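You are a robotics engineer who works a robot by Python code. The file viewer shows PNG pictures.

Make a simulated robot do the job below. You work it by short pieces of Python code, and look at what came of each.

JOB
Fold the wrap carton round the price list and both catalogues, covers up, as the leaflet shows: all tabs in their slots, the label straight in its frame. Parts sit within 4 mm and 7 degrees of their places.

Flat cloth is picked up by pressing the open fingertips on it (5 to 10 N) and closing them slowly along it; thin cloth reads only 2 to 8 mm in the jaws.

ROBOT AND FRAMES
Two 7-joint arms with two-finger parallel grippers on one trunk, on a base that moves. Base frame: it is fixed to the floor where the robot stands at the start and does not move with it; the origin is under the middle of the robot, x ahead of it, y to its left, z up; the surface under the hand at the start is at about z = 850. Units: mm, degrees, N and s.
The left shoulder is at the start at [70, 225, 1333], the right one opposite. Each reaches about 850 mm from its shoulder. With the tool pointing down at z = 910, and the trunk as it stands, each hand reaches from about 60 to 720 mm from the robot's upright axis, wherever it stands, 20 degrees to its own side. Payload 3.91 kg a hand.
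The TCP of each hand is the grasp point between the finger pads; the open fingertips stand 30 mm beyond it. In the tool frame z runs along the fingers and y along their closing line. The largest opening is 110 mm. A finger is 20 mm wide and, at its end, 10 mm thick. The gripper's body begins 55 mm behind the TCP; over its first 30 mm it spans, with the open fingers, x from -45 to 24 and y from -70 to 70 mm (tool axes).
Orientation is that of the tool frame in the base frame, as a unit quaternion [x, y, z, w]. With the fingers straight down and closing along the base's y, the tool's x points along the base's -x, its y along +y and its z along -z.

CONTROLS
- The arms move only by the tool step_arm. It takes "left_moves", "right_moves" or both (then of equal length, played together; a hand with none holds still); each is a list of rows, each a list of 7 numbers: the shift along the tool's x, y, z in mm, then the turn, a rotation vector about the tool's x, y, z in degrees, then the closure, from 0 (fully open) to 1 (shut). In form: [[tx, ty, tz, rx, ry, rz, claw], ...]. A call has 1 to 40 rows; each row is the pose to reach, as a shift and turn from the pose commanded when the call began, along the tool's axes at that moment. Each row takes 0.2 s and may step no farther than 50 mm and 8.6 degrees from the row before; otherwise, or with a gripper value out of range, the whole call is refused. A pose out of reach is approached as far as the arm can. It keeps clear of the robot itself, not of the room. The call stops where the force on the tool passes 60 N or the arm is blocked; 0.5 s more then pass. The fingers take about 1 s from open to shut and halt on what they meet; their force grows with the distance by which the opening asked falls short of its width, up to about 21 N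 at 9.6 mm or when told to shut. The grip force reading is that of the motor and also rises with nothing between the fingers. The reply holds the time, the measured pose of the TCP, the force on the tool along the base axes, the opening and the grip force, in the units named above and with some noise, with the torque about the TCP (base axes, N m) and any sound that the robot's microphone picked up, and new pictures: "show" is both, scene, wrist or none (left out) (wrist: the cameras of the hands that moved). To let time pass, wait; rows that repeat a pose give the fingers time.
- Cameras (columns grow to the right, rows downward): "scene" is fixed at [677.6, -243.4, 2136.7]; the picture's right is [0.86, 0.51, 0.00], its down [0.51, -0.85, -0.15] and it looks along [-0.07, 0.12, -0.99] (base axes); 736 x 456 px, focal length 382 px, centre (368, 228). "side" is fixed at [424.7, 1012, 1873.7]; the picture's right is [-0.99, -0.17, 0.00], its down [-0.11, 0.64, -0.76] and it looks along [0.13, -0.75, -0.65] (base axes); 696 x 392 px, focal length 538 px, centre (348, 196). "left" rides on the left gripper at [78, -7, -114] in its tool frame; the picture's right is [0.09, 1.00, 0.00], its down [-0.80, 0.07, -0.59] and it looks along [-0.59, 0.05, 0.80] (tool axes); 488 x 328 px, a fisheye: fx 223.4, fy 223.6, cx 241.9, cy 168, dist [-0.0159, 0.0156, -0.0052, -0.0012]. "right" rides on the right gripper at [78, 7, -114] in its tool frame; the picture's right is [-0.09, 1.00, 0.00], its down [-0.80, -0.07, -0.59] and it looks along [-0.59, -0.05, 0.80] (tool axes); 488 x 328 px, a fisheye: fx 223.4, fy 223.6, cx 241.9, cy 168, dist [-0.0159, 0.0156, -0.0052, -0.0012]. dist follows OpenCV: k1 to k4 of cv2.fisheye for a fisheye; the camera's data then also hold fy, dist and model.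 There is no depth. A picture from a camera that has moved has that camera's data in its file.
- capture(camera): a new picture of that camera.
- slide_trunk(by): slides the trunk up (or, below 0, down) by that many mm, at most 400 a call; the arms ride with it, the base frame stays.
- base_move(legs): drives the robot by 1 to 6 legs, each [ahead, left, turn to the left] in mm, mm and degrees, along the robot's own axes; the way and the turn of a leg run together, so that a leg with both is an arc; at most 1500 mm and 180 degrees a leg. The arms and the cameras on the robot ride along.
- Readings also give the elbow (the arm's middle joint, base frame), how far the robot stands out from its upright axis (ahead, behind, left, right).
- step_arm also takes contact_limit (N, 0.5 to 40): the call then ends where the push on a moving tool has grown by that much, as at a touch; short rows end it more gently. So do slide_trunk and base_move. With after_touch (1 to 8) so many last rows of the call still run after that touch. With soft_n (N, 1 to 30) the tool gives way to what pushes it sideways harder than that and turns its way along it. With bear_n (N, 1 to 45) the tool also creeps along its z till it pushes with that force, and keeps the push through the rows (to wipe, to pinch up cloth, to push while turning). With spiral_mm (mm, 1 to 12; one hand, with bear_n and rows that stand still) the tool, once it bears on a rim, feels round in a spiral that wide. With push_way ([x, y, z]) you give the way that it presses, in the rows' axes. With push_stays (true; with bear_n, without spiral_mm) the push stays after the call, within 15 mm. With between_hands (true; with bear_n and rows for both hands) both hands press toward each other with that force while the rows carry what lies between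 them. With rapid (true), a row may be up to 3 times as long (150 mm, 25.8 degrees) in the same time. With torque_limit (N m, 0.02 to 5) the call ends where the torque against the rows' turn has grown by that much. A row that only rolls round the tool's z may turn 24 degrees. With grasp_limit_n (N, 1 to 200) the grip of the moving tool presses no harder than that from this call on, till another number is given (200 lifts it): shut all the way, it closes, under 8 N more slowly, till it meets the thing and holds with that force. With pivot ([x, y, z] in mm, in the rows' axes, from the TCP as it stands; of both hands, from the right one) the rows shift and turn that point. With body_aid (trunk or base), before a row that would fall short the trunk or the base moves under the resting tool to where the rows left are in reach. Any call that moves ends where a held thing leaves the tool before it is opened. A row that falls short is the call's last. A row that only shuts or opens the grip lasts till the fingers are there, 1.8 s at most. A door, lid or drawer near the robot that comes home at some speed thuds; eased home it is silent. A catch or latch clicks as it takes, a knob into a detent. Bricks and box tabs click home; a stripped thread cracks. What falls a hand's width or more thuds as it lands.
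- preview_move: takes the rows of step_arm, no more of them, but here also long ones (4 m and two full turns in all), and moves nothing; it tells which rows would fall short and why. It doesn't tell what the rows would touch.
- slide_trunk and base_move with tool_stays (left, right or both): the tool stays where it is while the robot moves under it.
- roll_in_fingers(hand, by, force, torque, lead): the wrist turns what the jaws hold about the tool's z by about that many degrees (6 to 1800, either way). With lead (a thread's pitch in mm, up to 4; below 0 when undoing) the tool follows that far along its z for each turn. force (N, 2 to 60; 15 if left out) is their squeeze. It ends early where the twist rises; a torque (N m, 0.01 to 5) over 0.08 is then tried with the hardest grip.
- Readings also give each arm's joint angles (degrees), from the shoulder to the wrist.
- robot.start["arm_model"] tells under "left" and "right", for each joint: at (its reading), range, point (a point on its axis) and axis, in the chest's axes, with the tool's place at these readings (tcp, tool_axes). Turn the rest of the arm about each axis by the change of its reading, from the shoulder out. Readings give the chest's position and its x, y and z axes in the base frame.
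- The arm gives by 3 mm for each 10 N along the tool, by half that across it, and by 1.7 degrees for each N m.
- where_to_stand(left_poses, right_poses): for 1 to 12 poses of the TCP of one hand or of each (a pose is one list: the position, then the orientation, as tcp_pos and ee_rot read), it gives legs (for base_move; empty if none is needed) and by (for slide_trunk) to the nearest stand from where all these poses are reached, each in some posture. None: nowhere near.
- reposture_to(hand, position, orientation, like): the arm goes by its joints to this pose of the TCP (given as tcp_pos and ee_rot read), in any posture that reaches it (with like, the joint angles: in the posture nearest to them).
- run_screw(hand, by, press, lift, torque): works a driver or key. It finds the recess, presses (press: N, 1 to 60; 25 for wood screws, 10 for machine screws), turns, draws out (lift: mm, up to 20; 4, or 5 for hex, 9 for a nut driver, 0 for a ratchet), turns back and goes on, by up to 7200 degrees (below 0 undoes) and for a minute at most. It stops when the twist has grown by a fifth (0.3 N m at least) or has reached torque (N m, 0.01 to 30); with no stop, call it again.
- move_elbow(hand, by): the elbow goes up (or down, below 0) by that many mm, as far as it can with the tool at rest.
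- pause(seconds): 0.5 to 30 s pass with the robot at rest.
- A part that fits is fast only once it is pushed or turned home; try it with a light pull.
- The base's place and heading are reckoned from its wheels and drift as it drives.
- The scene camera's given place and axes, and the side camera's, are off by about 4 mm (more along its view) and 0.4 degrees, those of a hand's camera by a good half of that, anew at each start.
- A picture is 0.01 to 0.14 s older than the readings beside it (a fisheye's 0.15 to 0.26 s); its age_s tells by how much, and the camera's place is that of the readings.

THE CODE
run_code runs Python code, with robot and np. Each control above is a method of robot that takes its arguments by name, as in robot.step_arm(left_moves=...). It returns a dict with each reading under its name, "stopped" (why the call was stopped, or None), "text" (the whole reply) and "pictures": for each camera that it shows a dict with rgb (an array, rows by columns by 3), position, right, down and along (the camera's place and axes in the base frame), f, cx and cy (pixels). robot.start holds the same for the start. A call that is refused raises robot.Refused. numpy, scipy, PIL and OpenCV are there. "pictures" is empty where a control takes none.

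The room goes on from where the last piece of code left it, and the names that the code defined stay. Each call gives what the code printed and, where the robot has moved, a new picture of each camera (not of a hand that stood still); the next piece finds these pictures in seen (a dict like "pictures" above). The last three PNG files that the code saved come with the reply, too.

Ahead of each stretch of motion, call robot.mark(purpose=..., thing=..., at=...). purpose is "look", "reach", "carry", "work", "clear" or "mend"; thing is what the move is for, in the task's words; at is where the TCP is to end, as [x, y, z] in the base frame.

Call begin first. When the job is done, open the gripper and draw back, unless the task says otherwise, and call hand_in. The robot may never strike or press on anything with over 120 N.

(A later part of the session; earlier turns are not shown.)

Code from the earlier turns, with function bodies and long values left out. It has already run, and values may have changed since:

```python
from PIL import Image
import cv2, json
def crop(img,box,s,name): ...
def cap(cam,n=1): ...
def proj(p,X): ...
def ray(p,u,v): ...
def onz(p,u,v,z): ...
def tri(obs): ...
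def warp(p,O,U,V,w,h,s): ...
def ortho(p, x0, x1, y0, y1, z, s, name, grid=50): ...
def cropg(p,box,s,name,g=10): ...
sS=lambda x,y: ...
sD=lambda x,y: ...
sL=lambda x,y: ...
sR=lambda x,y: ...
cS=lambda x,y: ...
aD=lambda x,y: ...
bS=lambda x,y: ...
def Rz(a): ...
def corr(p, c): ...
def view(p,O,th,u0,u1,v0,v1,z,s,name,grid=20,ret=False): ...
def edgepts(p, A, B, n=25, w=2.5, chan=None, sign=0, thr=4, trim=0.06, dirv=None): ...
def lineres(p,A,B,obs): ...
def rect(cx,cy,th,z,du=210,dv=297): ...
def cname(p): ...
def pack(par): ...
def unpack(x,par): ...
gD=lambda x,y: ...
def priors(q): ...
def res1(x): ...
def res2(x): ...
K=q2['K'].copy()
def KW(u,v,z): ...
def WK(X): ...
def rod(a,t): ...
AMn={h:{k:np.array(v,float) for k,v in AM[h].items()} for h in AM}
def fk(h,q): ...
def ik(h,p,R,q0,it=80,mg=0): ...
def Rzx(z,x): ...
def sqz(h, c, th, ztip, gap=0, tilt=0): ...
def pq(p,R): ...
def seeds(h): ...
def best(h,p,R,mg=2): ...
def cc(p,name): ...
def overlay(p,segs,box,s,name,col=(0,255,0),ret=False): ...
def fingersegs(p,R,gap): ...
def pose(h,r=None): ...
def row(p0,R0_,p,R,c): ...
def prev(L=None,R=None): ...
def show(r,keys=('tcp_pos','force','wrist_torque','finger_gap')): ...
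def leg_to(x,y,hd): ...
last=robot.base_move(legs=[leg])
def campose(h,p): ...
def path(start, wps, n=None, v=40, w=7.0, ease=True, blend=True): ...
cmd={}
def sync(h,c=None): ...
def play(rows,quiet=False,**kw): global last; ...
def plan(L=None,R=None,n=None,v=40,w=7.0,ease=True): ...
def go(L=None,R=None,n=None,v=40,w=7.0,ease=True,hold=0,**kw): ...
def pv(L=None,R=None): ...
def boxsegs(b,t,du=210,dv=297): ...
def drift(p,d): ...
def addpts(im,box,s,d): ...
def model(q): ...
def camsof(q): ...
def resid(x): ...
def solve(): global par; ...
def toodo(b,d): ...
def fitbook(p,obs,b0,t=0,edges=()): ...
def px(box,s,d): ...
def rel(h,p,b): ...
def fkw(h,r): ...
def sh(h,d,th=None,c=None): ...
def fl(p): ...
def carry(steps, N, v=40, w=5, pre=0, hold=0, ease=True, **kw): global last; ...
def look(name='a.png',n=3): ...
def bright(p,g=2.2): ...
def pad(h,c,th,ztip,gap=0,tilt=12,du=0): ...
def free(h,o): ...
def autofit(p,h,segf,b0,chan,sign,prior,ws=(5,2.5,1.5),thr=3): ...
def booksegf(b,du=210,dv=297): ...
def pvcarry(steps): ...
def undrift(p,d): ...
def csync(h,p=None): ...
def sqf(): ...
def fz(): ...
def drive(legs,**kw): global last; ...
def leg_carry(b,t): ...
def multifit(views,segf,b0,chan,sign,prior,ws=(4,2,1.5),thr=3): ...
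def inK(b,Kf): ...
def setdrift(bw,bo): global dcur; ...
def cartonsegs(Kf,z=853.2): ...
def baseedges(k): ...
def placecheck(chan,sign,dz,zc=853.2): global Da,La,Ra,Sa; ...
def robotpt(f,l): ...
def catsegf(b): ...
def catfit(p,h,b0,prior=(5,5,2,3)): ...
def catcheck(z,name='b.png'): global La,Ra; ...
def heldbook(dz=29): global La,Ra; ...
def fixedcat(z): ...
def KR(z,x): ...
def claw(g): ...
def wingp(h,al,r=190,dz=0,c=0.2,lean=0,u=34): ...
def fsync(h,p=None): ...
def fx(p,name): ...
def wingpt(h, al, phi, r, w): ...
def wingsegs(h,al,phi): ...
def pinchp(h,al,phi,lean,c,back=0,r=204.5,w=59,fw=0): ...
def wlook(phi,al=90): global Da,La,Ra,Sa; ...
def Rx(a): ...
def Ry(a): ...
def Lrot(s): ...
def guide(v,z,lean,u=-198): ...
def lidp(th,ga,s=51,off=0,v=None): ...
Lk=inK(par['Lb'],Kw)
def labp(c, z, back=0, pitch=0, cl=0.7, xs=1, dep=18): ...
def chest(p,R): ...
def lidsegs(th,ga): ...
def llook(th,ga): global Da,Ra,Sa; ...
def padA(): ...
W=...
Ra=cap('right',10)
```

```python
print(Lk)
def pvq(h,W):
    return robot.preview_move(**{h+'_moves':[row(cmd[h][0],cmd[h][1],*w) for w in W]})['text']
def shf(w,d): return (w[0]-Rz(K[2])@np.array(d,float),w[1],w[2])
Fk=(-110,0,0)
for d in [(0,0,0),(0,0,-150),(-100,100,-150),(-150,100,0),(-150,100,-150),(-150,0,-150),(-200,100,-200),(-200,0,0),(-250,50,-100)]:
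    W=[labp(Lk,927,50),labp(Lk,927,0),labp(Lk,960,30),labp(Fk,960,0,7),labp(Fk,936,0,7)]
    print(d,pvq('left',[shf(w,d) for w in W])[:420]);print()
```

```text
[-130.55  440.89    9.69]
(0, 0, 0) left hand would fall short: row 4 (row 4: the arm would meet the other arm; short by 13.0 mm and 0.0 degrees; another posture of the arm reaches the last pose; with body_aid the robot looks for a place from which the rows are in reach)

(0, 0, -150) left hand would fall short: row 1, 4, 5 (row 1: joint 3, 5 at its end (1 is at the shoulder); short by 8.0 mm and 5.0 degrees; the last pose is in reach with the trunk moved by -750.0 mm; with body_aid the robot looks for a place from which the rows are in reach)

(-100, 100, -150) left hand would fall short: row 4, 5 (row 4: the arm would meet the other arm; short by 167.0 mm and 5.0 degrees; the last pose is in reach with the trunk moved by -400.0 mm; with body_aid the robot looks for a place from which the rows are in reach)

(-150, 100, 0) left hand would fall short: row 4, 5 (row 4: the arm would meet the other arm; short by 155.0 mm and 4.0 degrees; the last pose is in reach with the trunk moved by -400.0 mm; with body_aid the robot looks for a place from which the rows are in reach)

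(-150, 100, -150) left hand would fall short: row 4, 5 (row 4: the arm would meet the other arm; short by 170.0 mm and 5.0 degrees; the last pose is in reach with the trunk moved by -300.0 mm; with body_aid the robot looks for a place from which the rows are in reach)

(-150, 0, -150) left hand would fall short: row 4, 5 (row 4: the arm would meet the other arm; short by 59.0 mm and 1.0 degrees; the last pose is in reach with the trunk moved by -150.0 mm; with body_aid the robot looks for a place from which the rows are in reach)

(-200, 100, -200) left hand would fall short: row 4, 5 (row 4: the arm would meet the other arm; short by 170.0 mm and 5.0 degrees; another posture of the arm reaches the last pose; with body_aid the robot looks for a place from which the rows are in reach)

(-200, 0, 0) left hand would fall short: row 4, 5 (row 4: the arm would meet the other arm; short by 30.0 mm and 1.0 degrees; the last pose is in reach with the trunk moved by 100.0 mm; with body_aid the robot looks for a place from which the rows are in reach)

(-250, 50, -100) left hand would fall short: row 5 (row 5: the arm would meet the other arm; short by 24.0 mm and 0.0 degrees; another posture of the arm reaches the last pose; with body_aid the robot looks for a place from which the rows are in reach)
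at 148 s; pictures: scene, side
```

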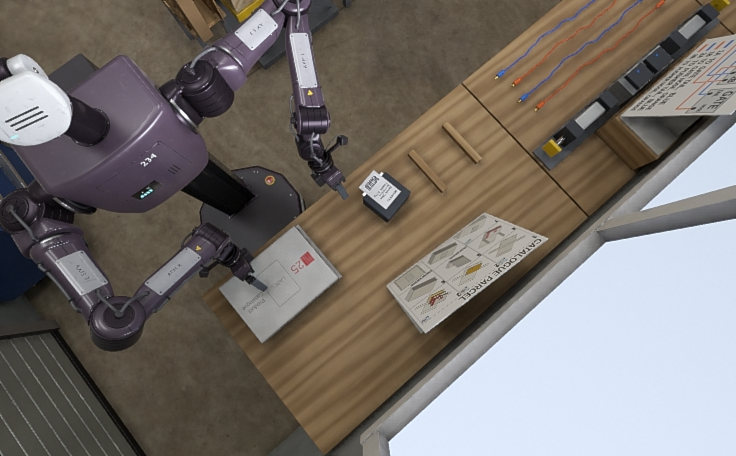

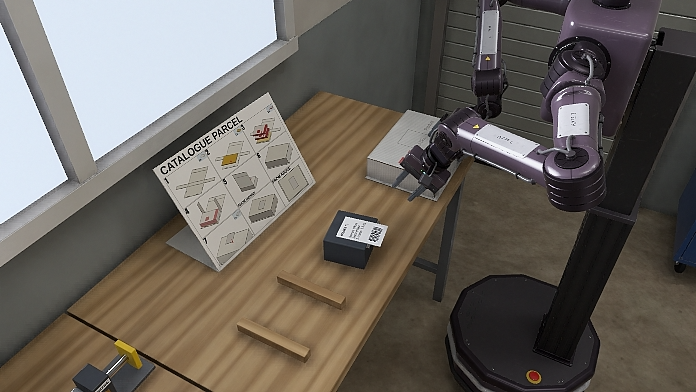

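```python
La=cap('left',8);p=cc(La,'left');P,R=campose('left',La)
s=8
im=warp(p,P+R@[10,-70,40],R@[0,1,0],R@[0,0,-1],140,100,s).copy()
im=np.clip(im.astype(float)*1.6,0,255).astype(np.uint8)
for y in range(-70,70,10): cv2.line(im,((y+70)*s,0),((y+70)*s,800),(0,255,255),1);cv2.putText(im,str(y),((y+70)*s+2,12),0,0.45,(255,0,0),1)
for z in range(40,-60,-10): cv2.line(im,(0,(40-z)*s),(1120,(40-z)*s),(0,255,255),1);cv2.putText(im,str(z),(2,(40-z)*s+12),0,0.45,(255,0,0),1)
Image.fromarray(im).save('a.png')
Da=cap('side',16);Sa=cap('scene',16)
Image.fromarray(Da['rgb']).crop((145,85,400,280)).resize((1530,1170),Image.LANCZOS).save('b.png')
Image.fromarray(Sa['rgb']).crop((340,160,560,345)).rotate(180-40,Image.BICUBIC,expand=False).resize((1320,1110),Image.LANCZOS).save('c.png')
```

```text
at 148 s; pictures: a.png, b.png, c.png
```

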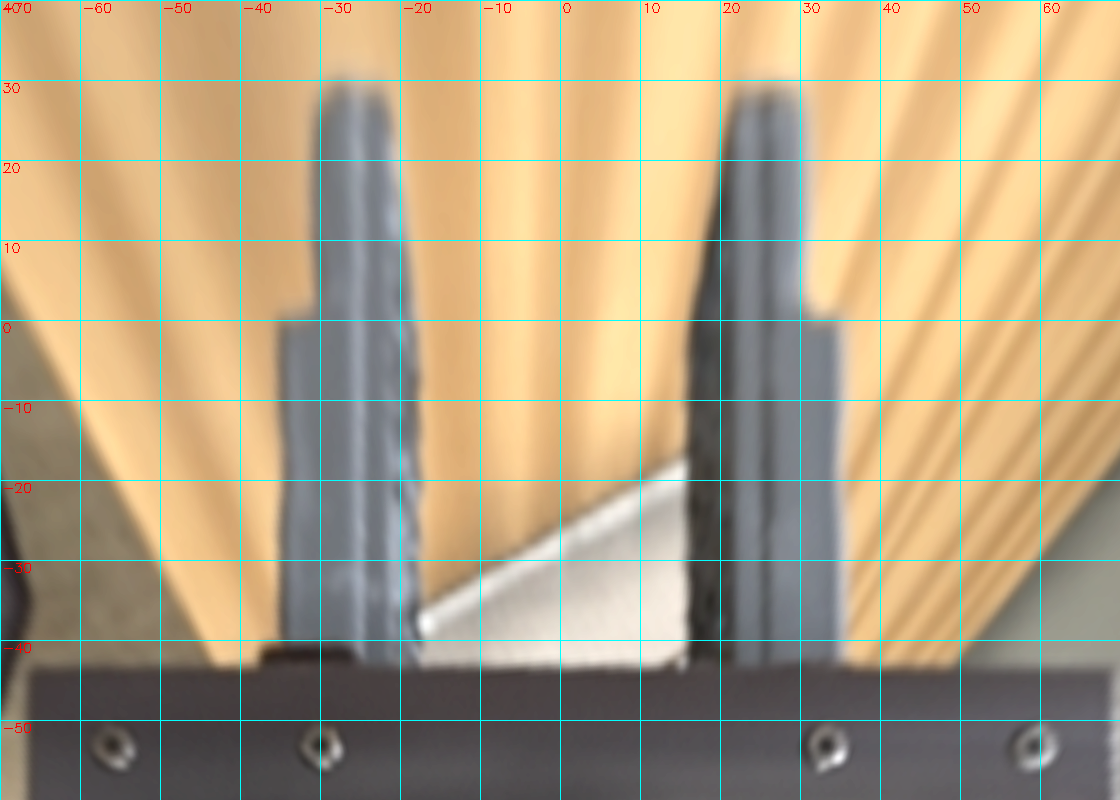

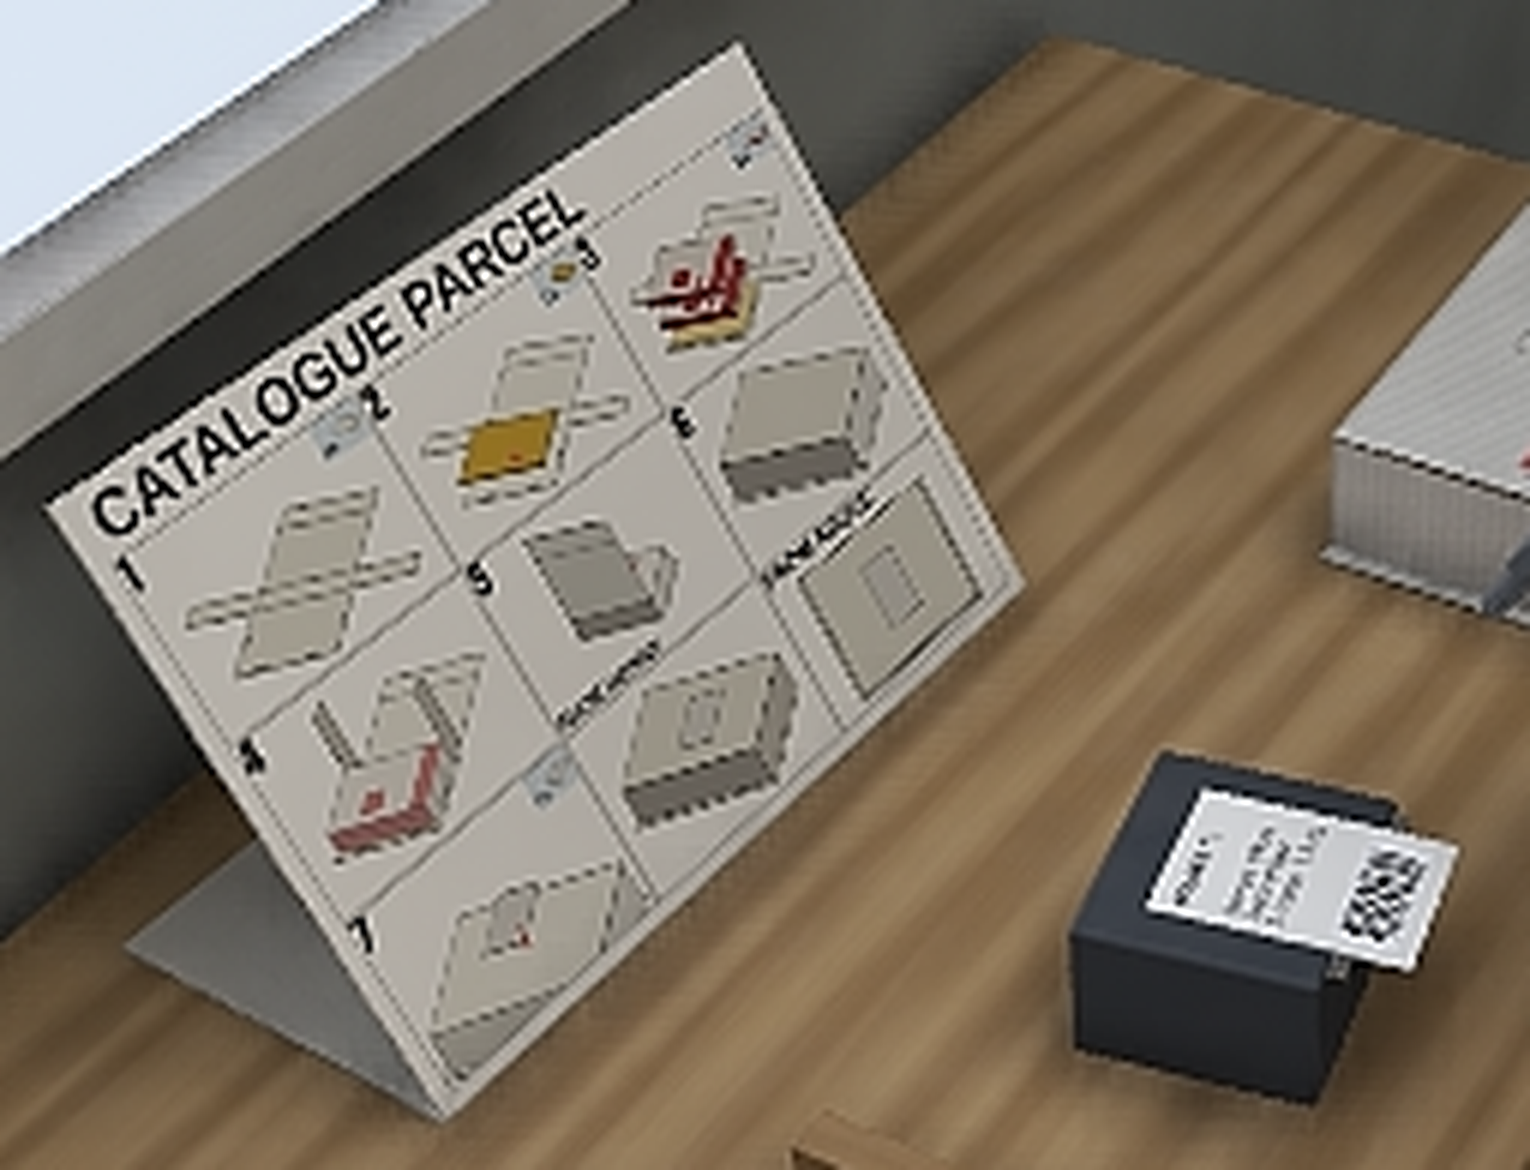

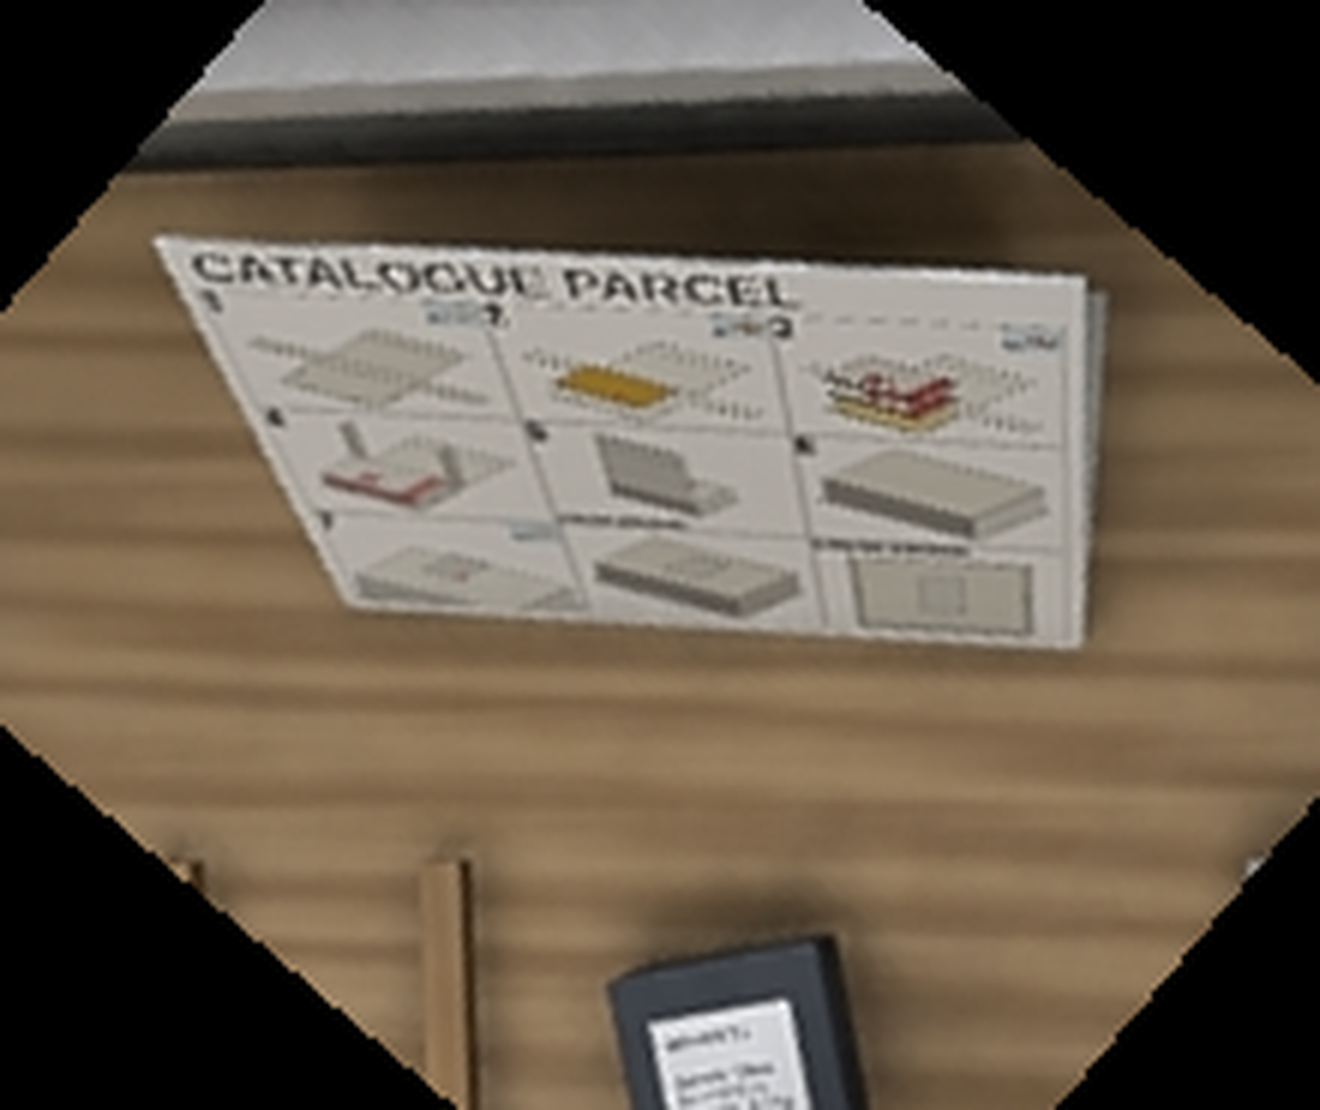

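```python
Rd=KR([0,0,-1],[-1,0,0])
r1=sh('right',[-10,0,12]);r2=sh('right',[-12,0,85]);rh=(KW(-85,0,1030),Rd,claw(36));rp=(KW(-80,0,953),Rd,claw(36))
WL=[cmd['left'],labp(Lk,935,60),labp(Lk,927,0),labp(Lk,960,30),labp(Fk,960,0,8),labp(Fk,936,0,8),labp(Fk,940,60,8)]
WR=[r2,rh,rh,rh,rh,rp,rp]
pv(WL,WR)
```

```text
every row is in reach
at 148 s; pictures: scene, side
```

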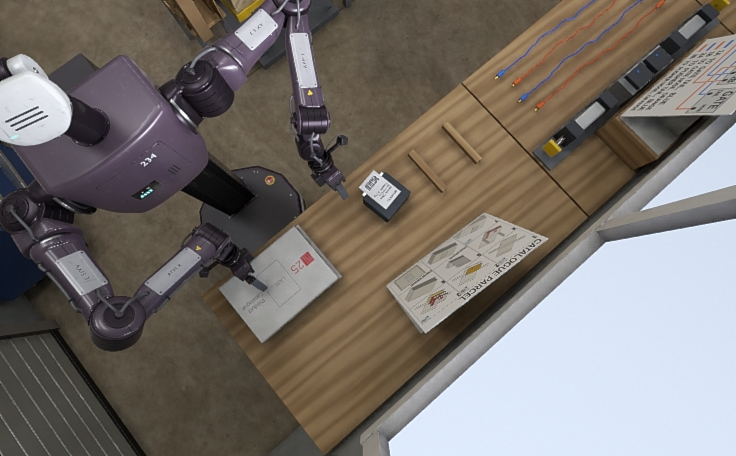

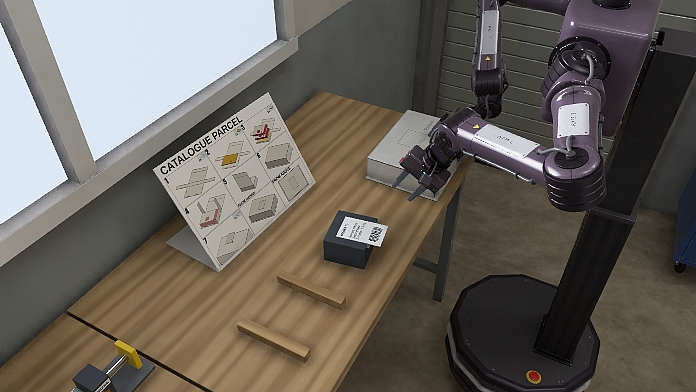

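```python
print(AMn['left']['range'].T);print(AMn['right']['range'].T)
def trace(h,W,d=(0,0,0),every=3,mg=3):
    q=np.array(last[h+'_joint angles']);A=np.array(last['chest axes']).T;c=np.array(last['chest position'])
    rows=path(cmd[h],[shf(w,d) for w in W],None,25,5,False)
    for i,w in enumerate(rows):
        q,e=ik(h,*chest(w[0],w[1]),q,mg=mg)
        if i%every==0 or i==len(rows)-1:
            P=fk(h,q)[2];print(i,WK(w[0]).round(0),q.round(0),round(e,1),'elbow',WK(A@P[3]+c).round(0),'wrist',WK(A@P[5]+c).round(0))
trace('left',WL[1:])
trace('right',[r2,rh,rp])
```

```text
[[ -66.  -23. -147.    2.  -84. -115. -172.]
 [ 170.  147.  147.  144.   84.  115.  172.]]
[[ -66.  -23. -147.    2.  -84. -115. -172.]
 [ 170.  147.  147.  144.   84.  115.  172.]]
0 [-205.  337. 1013.] [ 102.  112. -128.  138.  -36.  -34.    7.] 0.1 elbow [-589.  502. 1301.] wrist [-313.  335. 1169.]
3 [-219.  359.  992.] [  91.  118. -144.  136.   11.  -28.  -26.] 0.0 elbow [-629.  488. 1314.] wrist [-363.  349. 1115.]
6 [-233.  381.  971.] [  61.   93. -144.  124.   64.  -20.  -29.] 0.1 elbow [-508.  517. 1320.] wrist [-404.  363. 1053.]
9 [-248.  403.  950.] [-23.  76. -65. 108.  81.  -9. -31.] 0.0 elbow [-525.  504. 1249.] wrist [-432.  377.  986.]
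12 [-239.  422.  932.] [-33.  61. -46.  94.  79.   5. -28.] 0.0 elbow [-572.  473. 1193.] wrist [-426.  391.  933.]
15 [-222.  425.  952.] [-33.  65. -44.  98.  78.   2. -29.] 0.0 elbow [-562.  482. 1208.] wrist [-409.  393.  952.]
18 [-221.  361.  961.] [-31.  62. -47. 107.  77.   2. -41.] 0.0 elbow [-567.  474. 1194.] wrist [-409.  333.  965.]
21 [-213.  286.  961.] [-27.  54. -51. 112.  73.   2. -54.] 0.0 elbow [-573.  451. 1160.] wrist [-401.  265.  970.]
24 [-204.  212.  962.] [-23.  44. -55. 114.  70.   2. -66.] 0.0 elbow [-575.  415. 1121.] wrist [-393.  196.  975.]
27 [-195.  138.  963.] [-18.  34. -60. 112.  68.   1. -76.] 0.0 elbow [-571.  368. 1084.] wrist [-384.  128.  981.]
30 [-187.   64.  964.] [-15.  22. -63. 108.  67.  -0. -84.] 0.0 elbow [-562.  313. 1056.] wrist [-375.   59.  986.]
33 [-179.   -0.  954.] [-12.  12. -65.  99.  66.  -0. -87.] 0.0 elbow [-551.  259. 1041.] wrist [-367.    0.  981.]
36 [-239.   -0.  953.] [-18.  13. -70. 102.  71.   6. -88.] 0.0 elbow [-584.  268. 1050.] wrist [-427.    0.  979.]
0 [-193.  -42.  944.] [  95.    3. -128.  116.  -65.  -39.  113.] 0.0 elbow [-202. -236. 1351.] wrist [-290.  -41. 1108.]
3 [-199.  -41. 1006.] [ 102.    6. -120.  124.  -74.  -32.  120.] 0.0 elbow [-207. -246. 1389.] wrist [-294.  -38. 1170.]
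6 [-181.  -35. 1010.] [ 101.    7. -116.  118.  -75.  -24.  127.] 0.2 elbow [-207. -252. 1385.] wrist [-263.  -21. 1180.]
9 [-163.  -28. 1014.] [ 100.    7. -113.  111.  -76.  -17.  134.] 0.2 elbow [-206. -255. 1379.] wrist [-230.   -8. 1190.]
12 [-144.  -22. 1017.] [  99.    8. -110.  104.  -77.  -11.  140.] 0.2 elbow [-205. -258. 1372.] wrist [-195.    0. 1199.]
15 [-126.  -15. 1021.] [  97.    8. -108.   96.  -78.   -5.  147.] 0.2 elbow [-204. -258. 1365.] wrist [-160.    5. 1207.]
18 [-108.   -8. 1025.] [  95.    8. -105.   89.  -79.   -0.  153.] 0.2 elbow [-204. -258. 1357.] wrist [-126.    5. 1214.]
21 [ -90.   -2. 1029.] [  93.    8. -103.   81.  -79.    4.  160.] 0.2 elbow [-203. -256. 1348.] wrist [ -93.    1. 1219.]
24 [-82.   0. 977.] [  88.    6. -106.   75.  -74.    2.  159.] 0.0 elbow [-203. -247. 1319.] wrist [ -82.    0. 1167.]
25 [-80.   0. 953.] [  86.    5. -107.   72.  -72.    1.  158.] 0.0 elbow [-203. -242. 1306.] wrist [ -80.    0. 1143.]
at 148 s; pictures: none, as the robot has not moved
```

```python
A=np.array(last['chest axes']).T;c=np.array(last['chest position']);q0=np.array(last['left_joint angles'])
pre=labp(Lk,932,55,cl=claw(24))
for seed in ([-40,60,-42,98,76,8,-27],[-48,45,-20,100,55,18,-38],[-50,30,0,100,30,28,-50]):
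    q1,e=ik('left',*chest(pre[0],pre[1]),seed,mg=5);print('q1',q1.round(0),e)
    for t in np.linspace(0,1,11):
        p,R,P,_=fk('left',q0+(q1-q0)*t);R=A@R;p=A@p+c
        print('  ',round(t,1),'tip',WK(p+R[:,2]*30).round(0),'z',(Rz(K[2]).T@R[:,2]).round(2),'cam',WK(p+R@[78,-7,-114]).round(0),'elbow',WK(A@P[3]+c).round(0))
rows=plan([pre],[r1,r2,rh],v=30,w=6);print(len(rows['left']))
WL2=[labp(Lk,927,0),labp(Lk,960,30),labp(Fk,960,0,8),labp(Fk,936,0,8),labp(Fk,940,60,8)]
pv(rows['left']+WL2,rows['right']+[rh,rh,rh,rp,rp])
```

```text
q1 [-38.  59. -40.  95.  78.   8. -30.] 0.009091158625098867
   0.0 tip [-190.  330.  997.] z [ 0.51 -0.   -0.86] cam [-269.  408. 1118.] elbow [-565.  509. 1305.]
   0.1 tip [-164.  325.  988.] z [ 0.55 -0.06 -0.83] cam [-245.  412. 1101.] elbow [-544.  514. 1325.]
   0.2 tip [-137.  310.  979.] z [ 0.6  -0.14 -0.79] cam [-219.  407. 1081.] elbow [-519.  517. 1333.]
   0.3 tip [-111.  288.  970.] z [ 0.65 -0.23 -0.72] cam [-196.  397. 1057.] elbow [-495.  517. 1328.]
   0.4 tip [-91. 265. 962.] z [ 0.71 -0.31 -0.63] cam [-179.  384. 1031.] elbow [-476.  515. 1312.]
   0.5 tip [-77. 249. 956.] z [ 0.78 -0.36 -0.52] cam [-172.  374. 1004.] elbow [-466.  512. 1288.]
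   0.6 tip [-72. 249. 950.] z [ 0.85 -0.36 -0.39] cam [-177.  372.  978.] elbow [-467.  506. 1260.]
   0.7 tip [-80. 268. 942.] z [ 0.92 -0.3  -0.27] cam [-197.  382.  953.] elbow [-482.  499. 1232.]
   0.8 tip [-105.  307.  934.] z [ 0.97 -0.17 -0.17] cam [-236.  405.  932.] elbow [-508.  490. 1209.]
   0.9 tip [-152.  362.  928.] z [ 1.   -0.01 -0.08] cam [-297.  439.  921.] elbow [-545.  479. 1195.]
   1.0 tip [-224.  425.  932.] z [ 0.99  0.17 -0.  ] cam [-379.  478.  925.] elbow [-588.  468. 1194.]
q1 [-51.  46. -16.  99.  60.  19. -37.] 0.012845345565312832
   0.0 tip [-190.  330.  997.] z [ 0.51 -0.   -0.86] cam [-269.  408. 1118.] elbow [-565.  509. 1305.]
   0.1 tip [-164.  315.  991.] z [ 0.54 -0.08 -0.84] cam [-238.  405. 1106.] elbow [-537.  515. 1326.]
   0.2 tip [-137.  281.  984.] z [ 0.57 -0.21 -0.8 ] cam [-206.  387. 1088.] elbow [-505.  517. 1331.]
   0.3 tip [-113.  234.  979.] z [ 0.59 -0.35 -0.72] cam [-177.  358. 1065.] elbow [-476.  516. 1319.]
   0.4 tip [-95. 188. 977.] z [ 0.63 -0.49 -0.61] cam [-157.  326. 1040.] elbow [-457.  511. 1293.]
   0.5 tip [-81. 155. 980.] z [ 0.68 -0.57 -0.46] cam [-146.  302. 1015.] elbow [-453.  504. 1258.]
   0.6 tip [-71. 150. 982.] z [ 0.76 -0.57 -0.3 ] cam [-148.  295.  990.] elbow [-466.  493. 1221.]
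   0.7 tip [-70. 179. 976.] z [ 0.86 -0.48 -0.16] cam [-165.  312.  964.] elbow [-496.  480. 1189.]
   0.8 tip [-88. 242. 960.] z [ 0.95 -0.3  -0.08] cam [-206.  353.  938.] elbow [-540.  465. 1169.]
   0.9 tip [-138.  329.  940.] z [ 1.   -0.07 -0.03] cam [-277.  413.  920.] elbow [-594.  448. 1167.]
   1.0 tip [-224.  425.  932.] z [ 0.99  0.17 -0.  ] cam [-379.  478.  925.] elbow [-650.  429. 1184.]
q1 [-54.  28.   3. 102.  34.  29. -50.] 0.013296375668736463
   0.0 tip [-190.  330.  997.] z [ 0.51 -0.   -0.86] cam [-269.  408. 1118.] elbow [-565.  509. 1305.]
   0.1 tip [-163.  304.  995.] z [ 0.52 -0.1  -0.85] cam [-230.  396. 1113.] elbow [-528.  516. 1327.]
   0.2 tip [-139.  249.  990.] z [ 0.52 -0.27 -0.81] cam [-190.  361. 1098.] elbow [-487.  517. 1327.]
   0.3 tip [-122.  176.  989.] z [ 0.5  -0.47 -0.73] cam [-158.  310. 1077.] elbow [-452.  512. 1305.]
   0.4 tip [-112.  106. 1000.] z [ 0.49 -0.65 -0.58] cam [-137.  257. 1058.] elbow [-433.  502. 1266.]
   0.5 tip [-100.   58. 1019.] z [ 0.53 -0.76 -0.38] cam [-125.  219. 1042.] elbow [-435.  487. 1219.]
   0.6 tip [ -81.   51. 1036.] z [ 0.62 -0.77 -0.17] cam [-120.  210. 1025.] elbow [-459.  468. 1173.]
   0.7 tip [ -64.   92. 1035.] z [ 0.76 -0.65 -0.01] cam [-129.  238. 1000.] elbow [-505.  445. 1138.]
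   0.8 tip [ -68.  179. 1008.] z [ 0.91 -0.42  0.06] cam [-167.  302.  964.] elbow [-567.  419. 1122.]
   0.9 tip [-117.  297.  964.] z [ 0.99 -0.12  0.05] cam [-249.  388.  930.] elbow [-636.  390. 1130.]
   1.0 tip [-224.  425.  932.] z [ 0.99  0.17 -0.  ] cam [-379.  478.  925.] elbow [-702.  359. 1163.]
20
every row is in reach
at 148 s; pictures: scene, side
```

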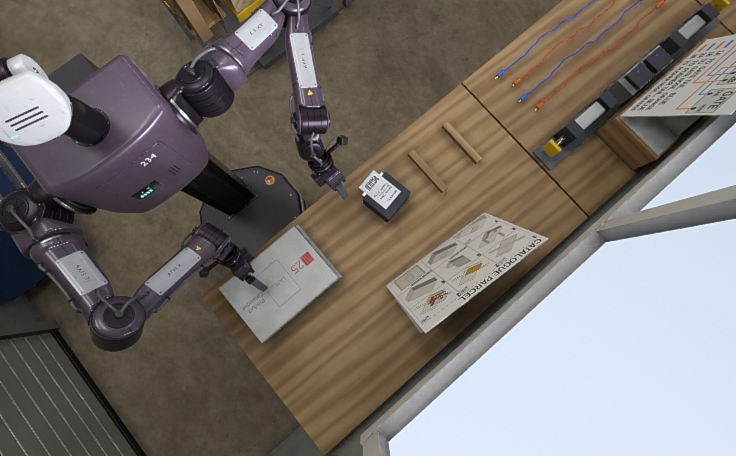

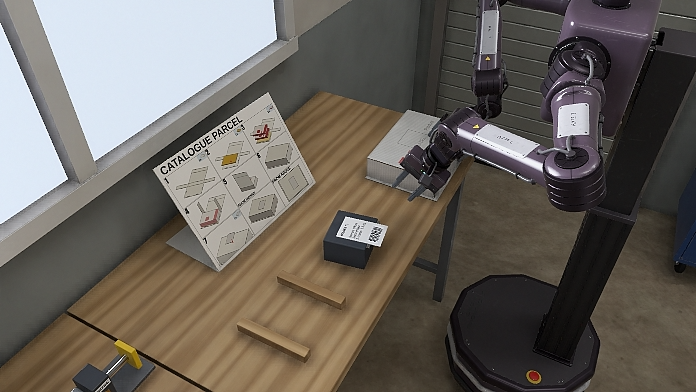

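```python
La0=cap('left',10)
robot.mark(purpose='clear',thing='closed wrap carton',at=list(map(float,rh[0])))
go(R=[r1,r2,rh],v=30,w=7.5)
llook(90,180)
Ra=cap('right',10)
view(cc(Ra,'right'),K[:2],K[2],-230,20,-170,170,922.7,4,'a.png')
```

```text
right meas-cmd K [ 1.91  0.23 -1.  ] rot [ 0.4   0.41 -0.08]
t 152.3 stopped: None | base [18.1, -242.5, -17.4] chest [23.3, -242.5, 1332.9]
left K [-202.46  330.16 1019.7 ] F [ 0.4  -0.61  1.1 ] T [0.02, -0.03, 0.01] gap 41.2 gf 0.0 q [104.0, 107.3, -124.0, 138.3, -48.8, -31.0, 17.9]
right K [ -83.09    0.23 1029.  ] F [-0.51 -0.37  0.2 ] T [0.02, -0.02, -0.02] gap 53.7 gf 0.0 q [98.1, 7.3, -108.3, 82.5, -73.5, 10.5, 165.1]
{"right joints allow a turn about the tool's z of": [10.0, -360.0]}
cam-cmd [1.98 1.7  0.42]
at 153 s; pictures: scene, right, side, b.png, a.png
```

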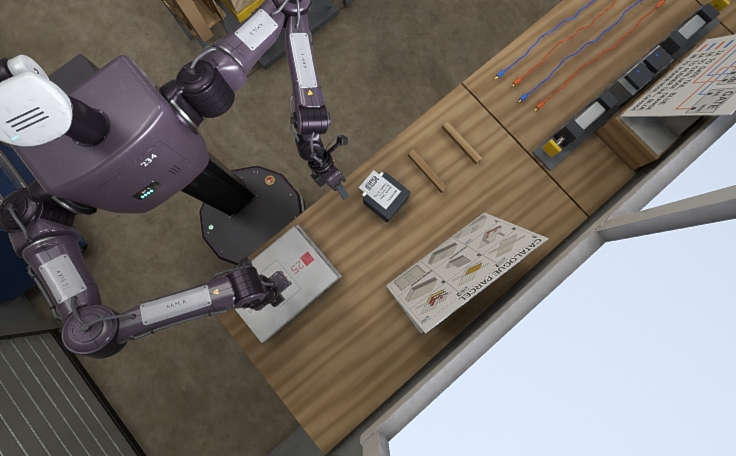

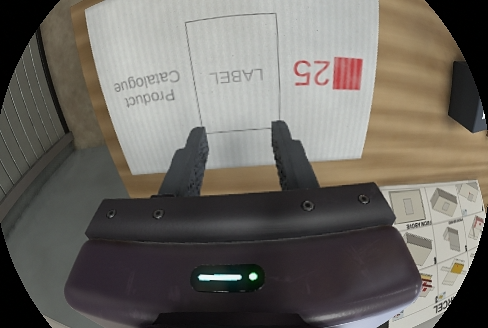

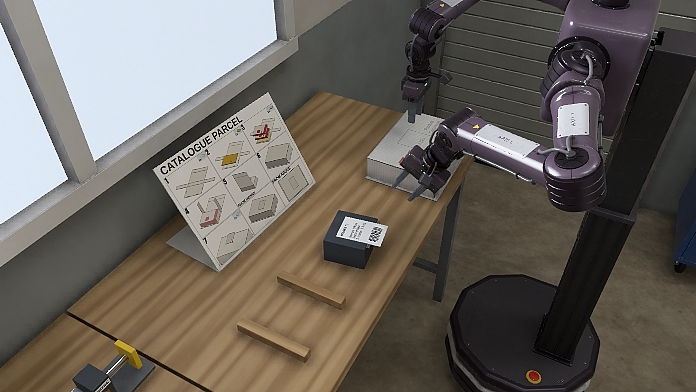

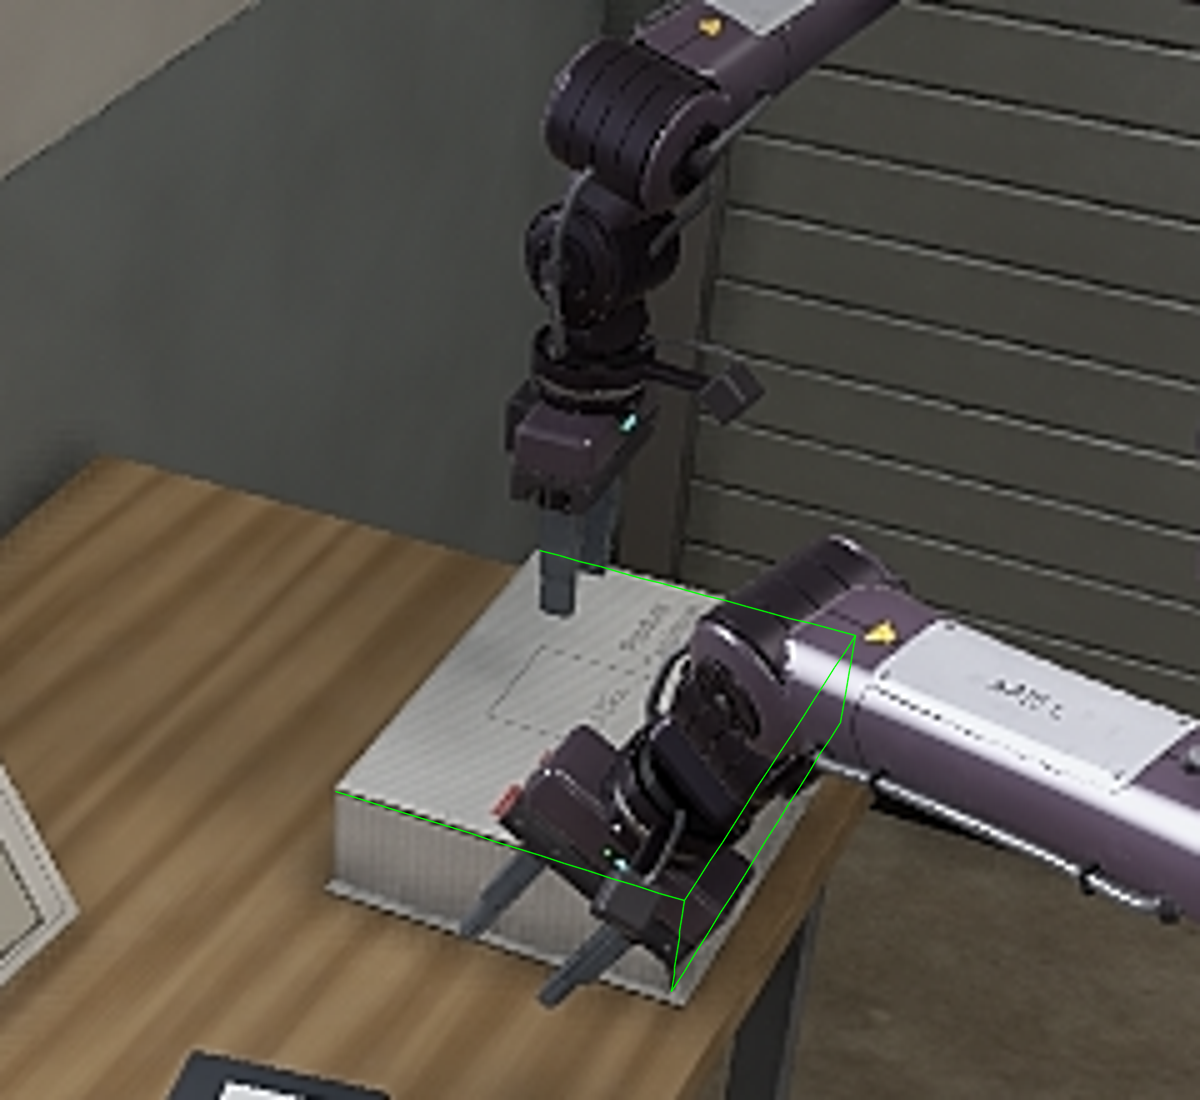

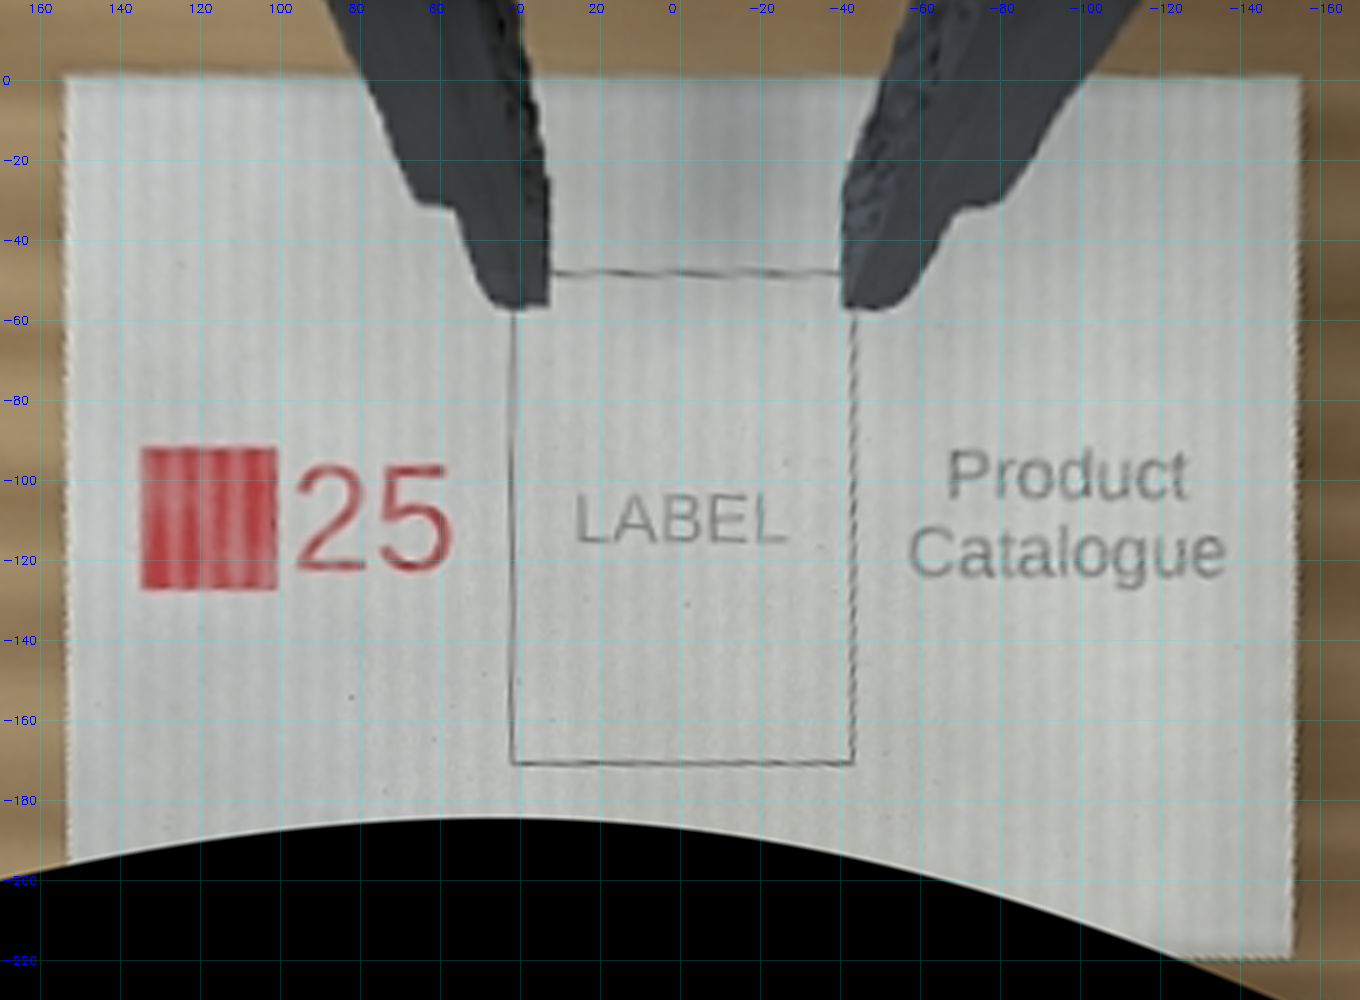

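```python
Rframe=Ra;Fk=(-109.5,-0.75,-0.1)
def labsegs(c,z,pitch=0):
    R=Rz(c[2])@Ry(pitch);P=[KW(*(np.array([c[0],c[1],z])+R@[a*57.5,b*38.6,0])) for a,b in((1,1),(1,-1),(-1,-1),(-1,1))]
    return [(P[i],P[(i+1)%4]) for i in range(4)]
m1=labp(Lk,990,62,pitch=22,cl=claw(30));m1=(m1[0]+Rz(K[2])@[0,-25,-25],m1[1],m1[2])
pre=labp(Lk,945,50,cl=claw(24))
print(WK(m1[0]),WK(pre[0]))
rows=plan([m1,pre],None,v=30,w=5);print(len(rows['left']))
if pv(rows['left']+WL2):
    robot.mark(purpose='reach',thing='label on the dispenser',at=list(map(float,pre[0])))
    play(rows)
    La=cap('left',10);Da=cap('side',8);Sa=cap('scene',8)
    overlay(cc(La,'left'),labsegs(Lk,926.9),(120,0,380,200),5,'a.png')
    overlay(cc(La0,'left'),labsegs(Lk,926.9),(190,0,340,80),8,'b.png')
    overlay(fx(Da,'side'),labsegs(Lk,926.9),(300,170,500,310),6,'c.png')
```

```text
[-253.57  394.89  999.46] [-248.34  420.78  945.  ]
14
every row is in reach
left meas-cmd K [-1.08  0.76 -0.9 ] rot [ 0.27  0.12 -0.16]
t 158.9 stopped: None | base [18.1, -242.5, -17.4] chest [22.8, -242.2, 1332.4]
left K [-249.42  421.54  944.1 ] F [-0.17 -0.79  0.4 ] T [0.0, 0.0, 0.02] gap 24.8 gf 0.0 q [-38.9, 62.4, -41.3, 98.4, 79.8, 6.3, -29.8]
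right K [ -82.47   -0.1  1028.9 ] F [-0.26 -0.18 -0.1 ] T [-0.01, -0.02, 0.0] gap 34.8 gf 0.0 q [98.7, 7.0, -109.2, 82.2, -72.9, 11.5, 165.1]
{"left joints allow a turn about the tool's z of": [140.0, -250.0]}
at 159 s; pictures: scene, right, left, side, a.png, b.png, c.png
```

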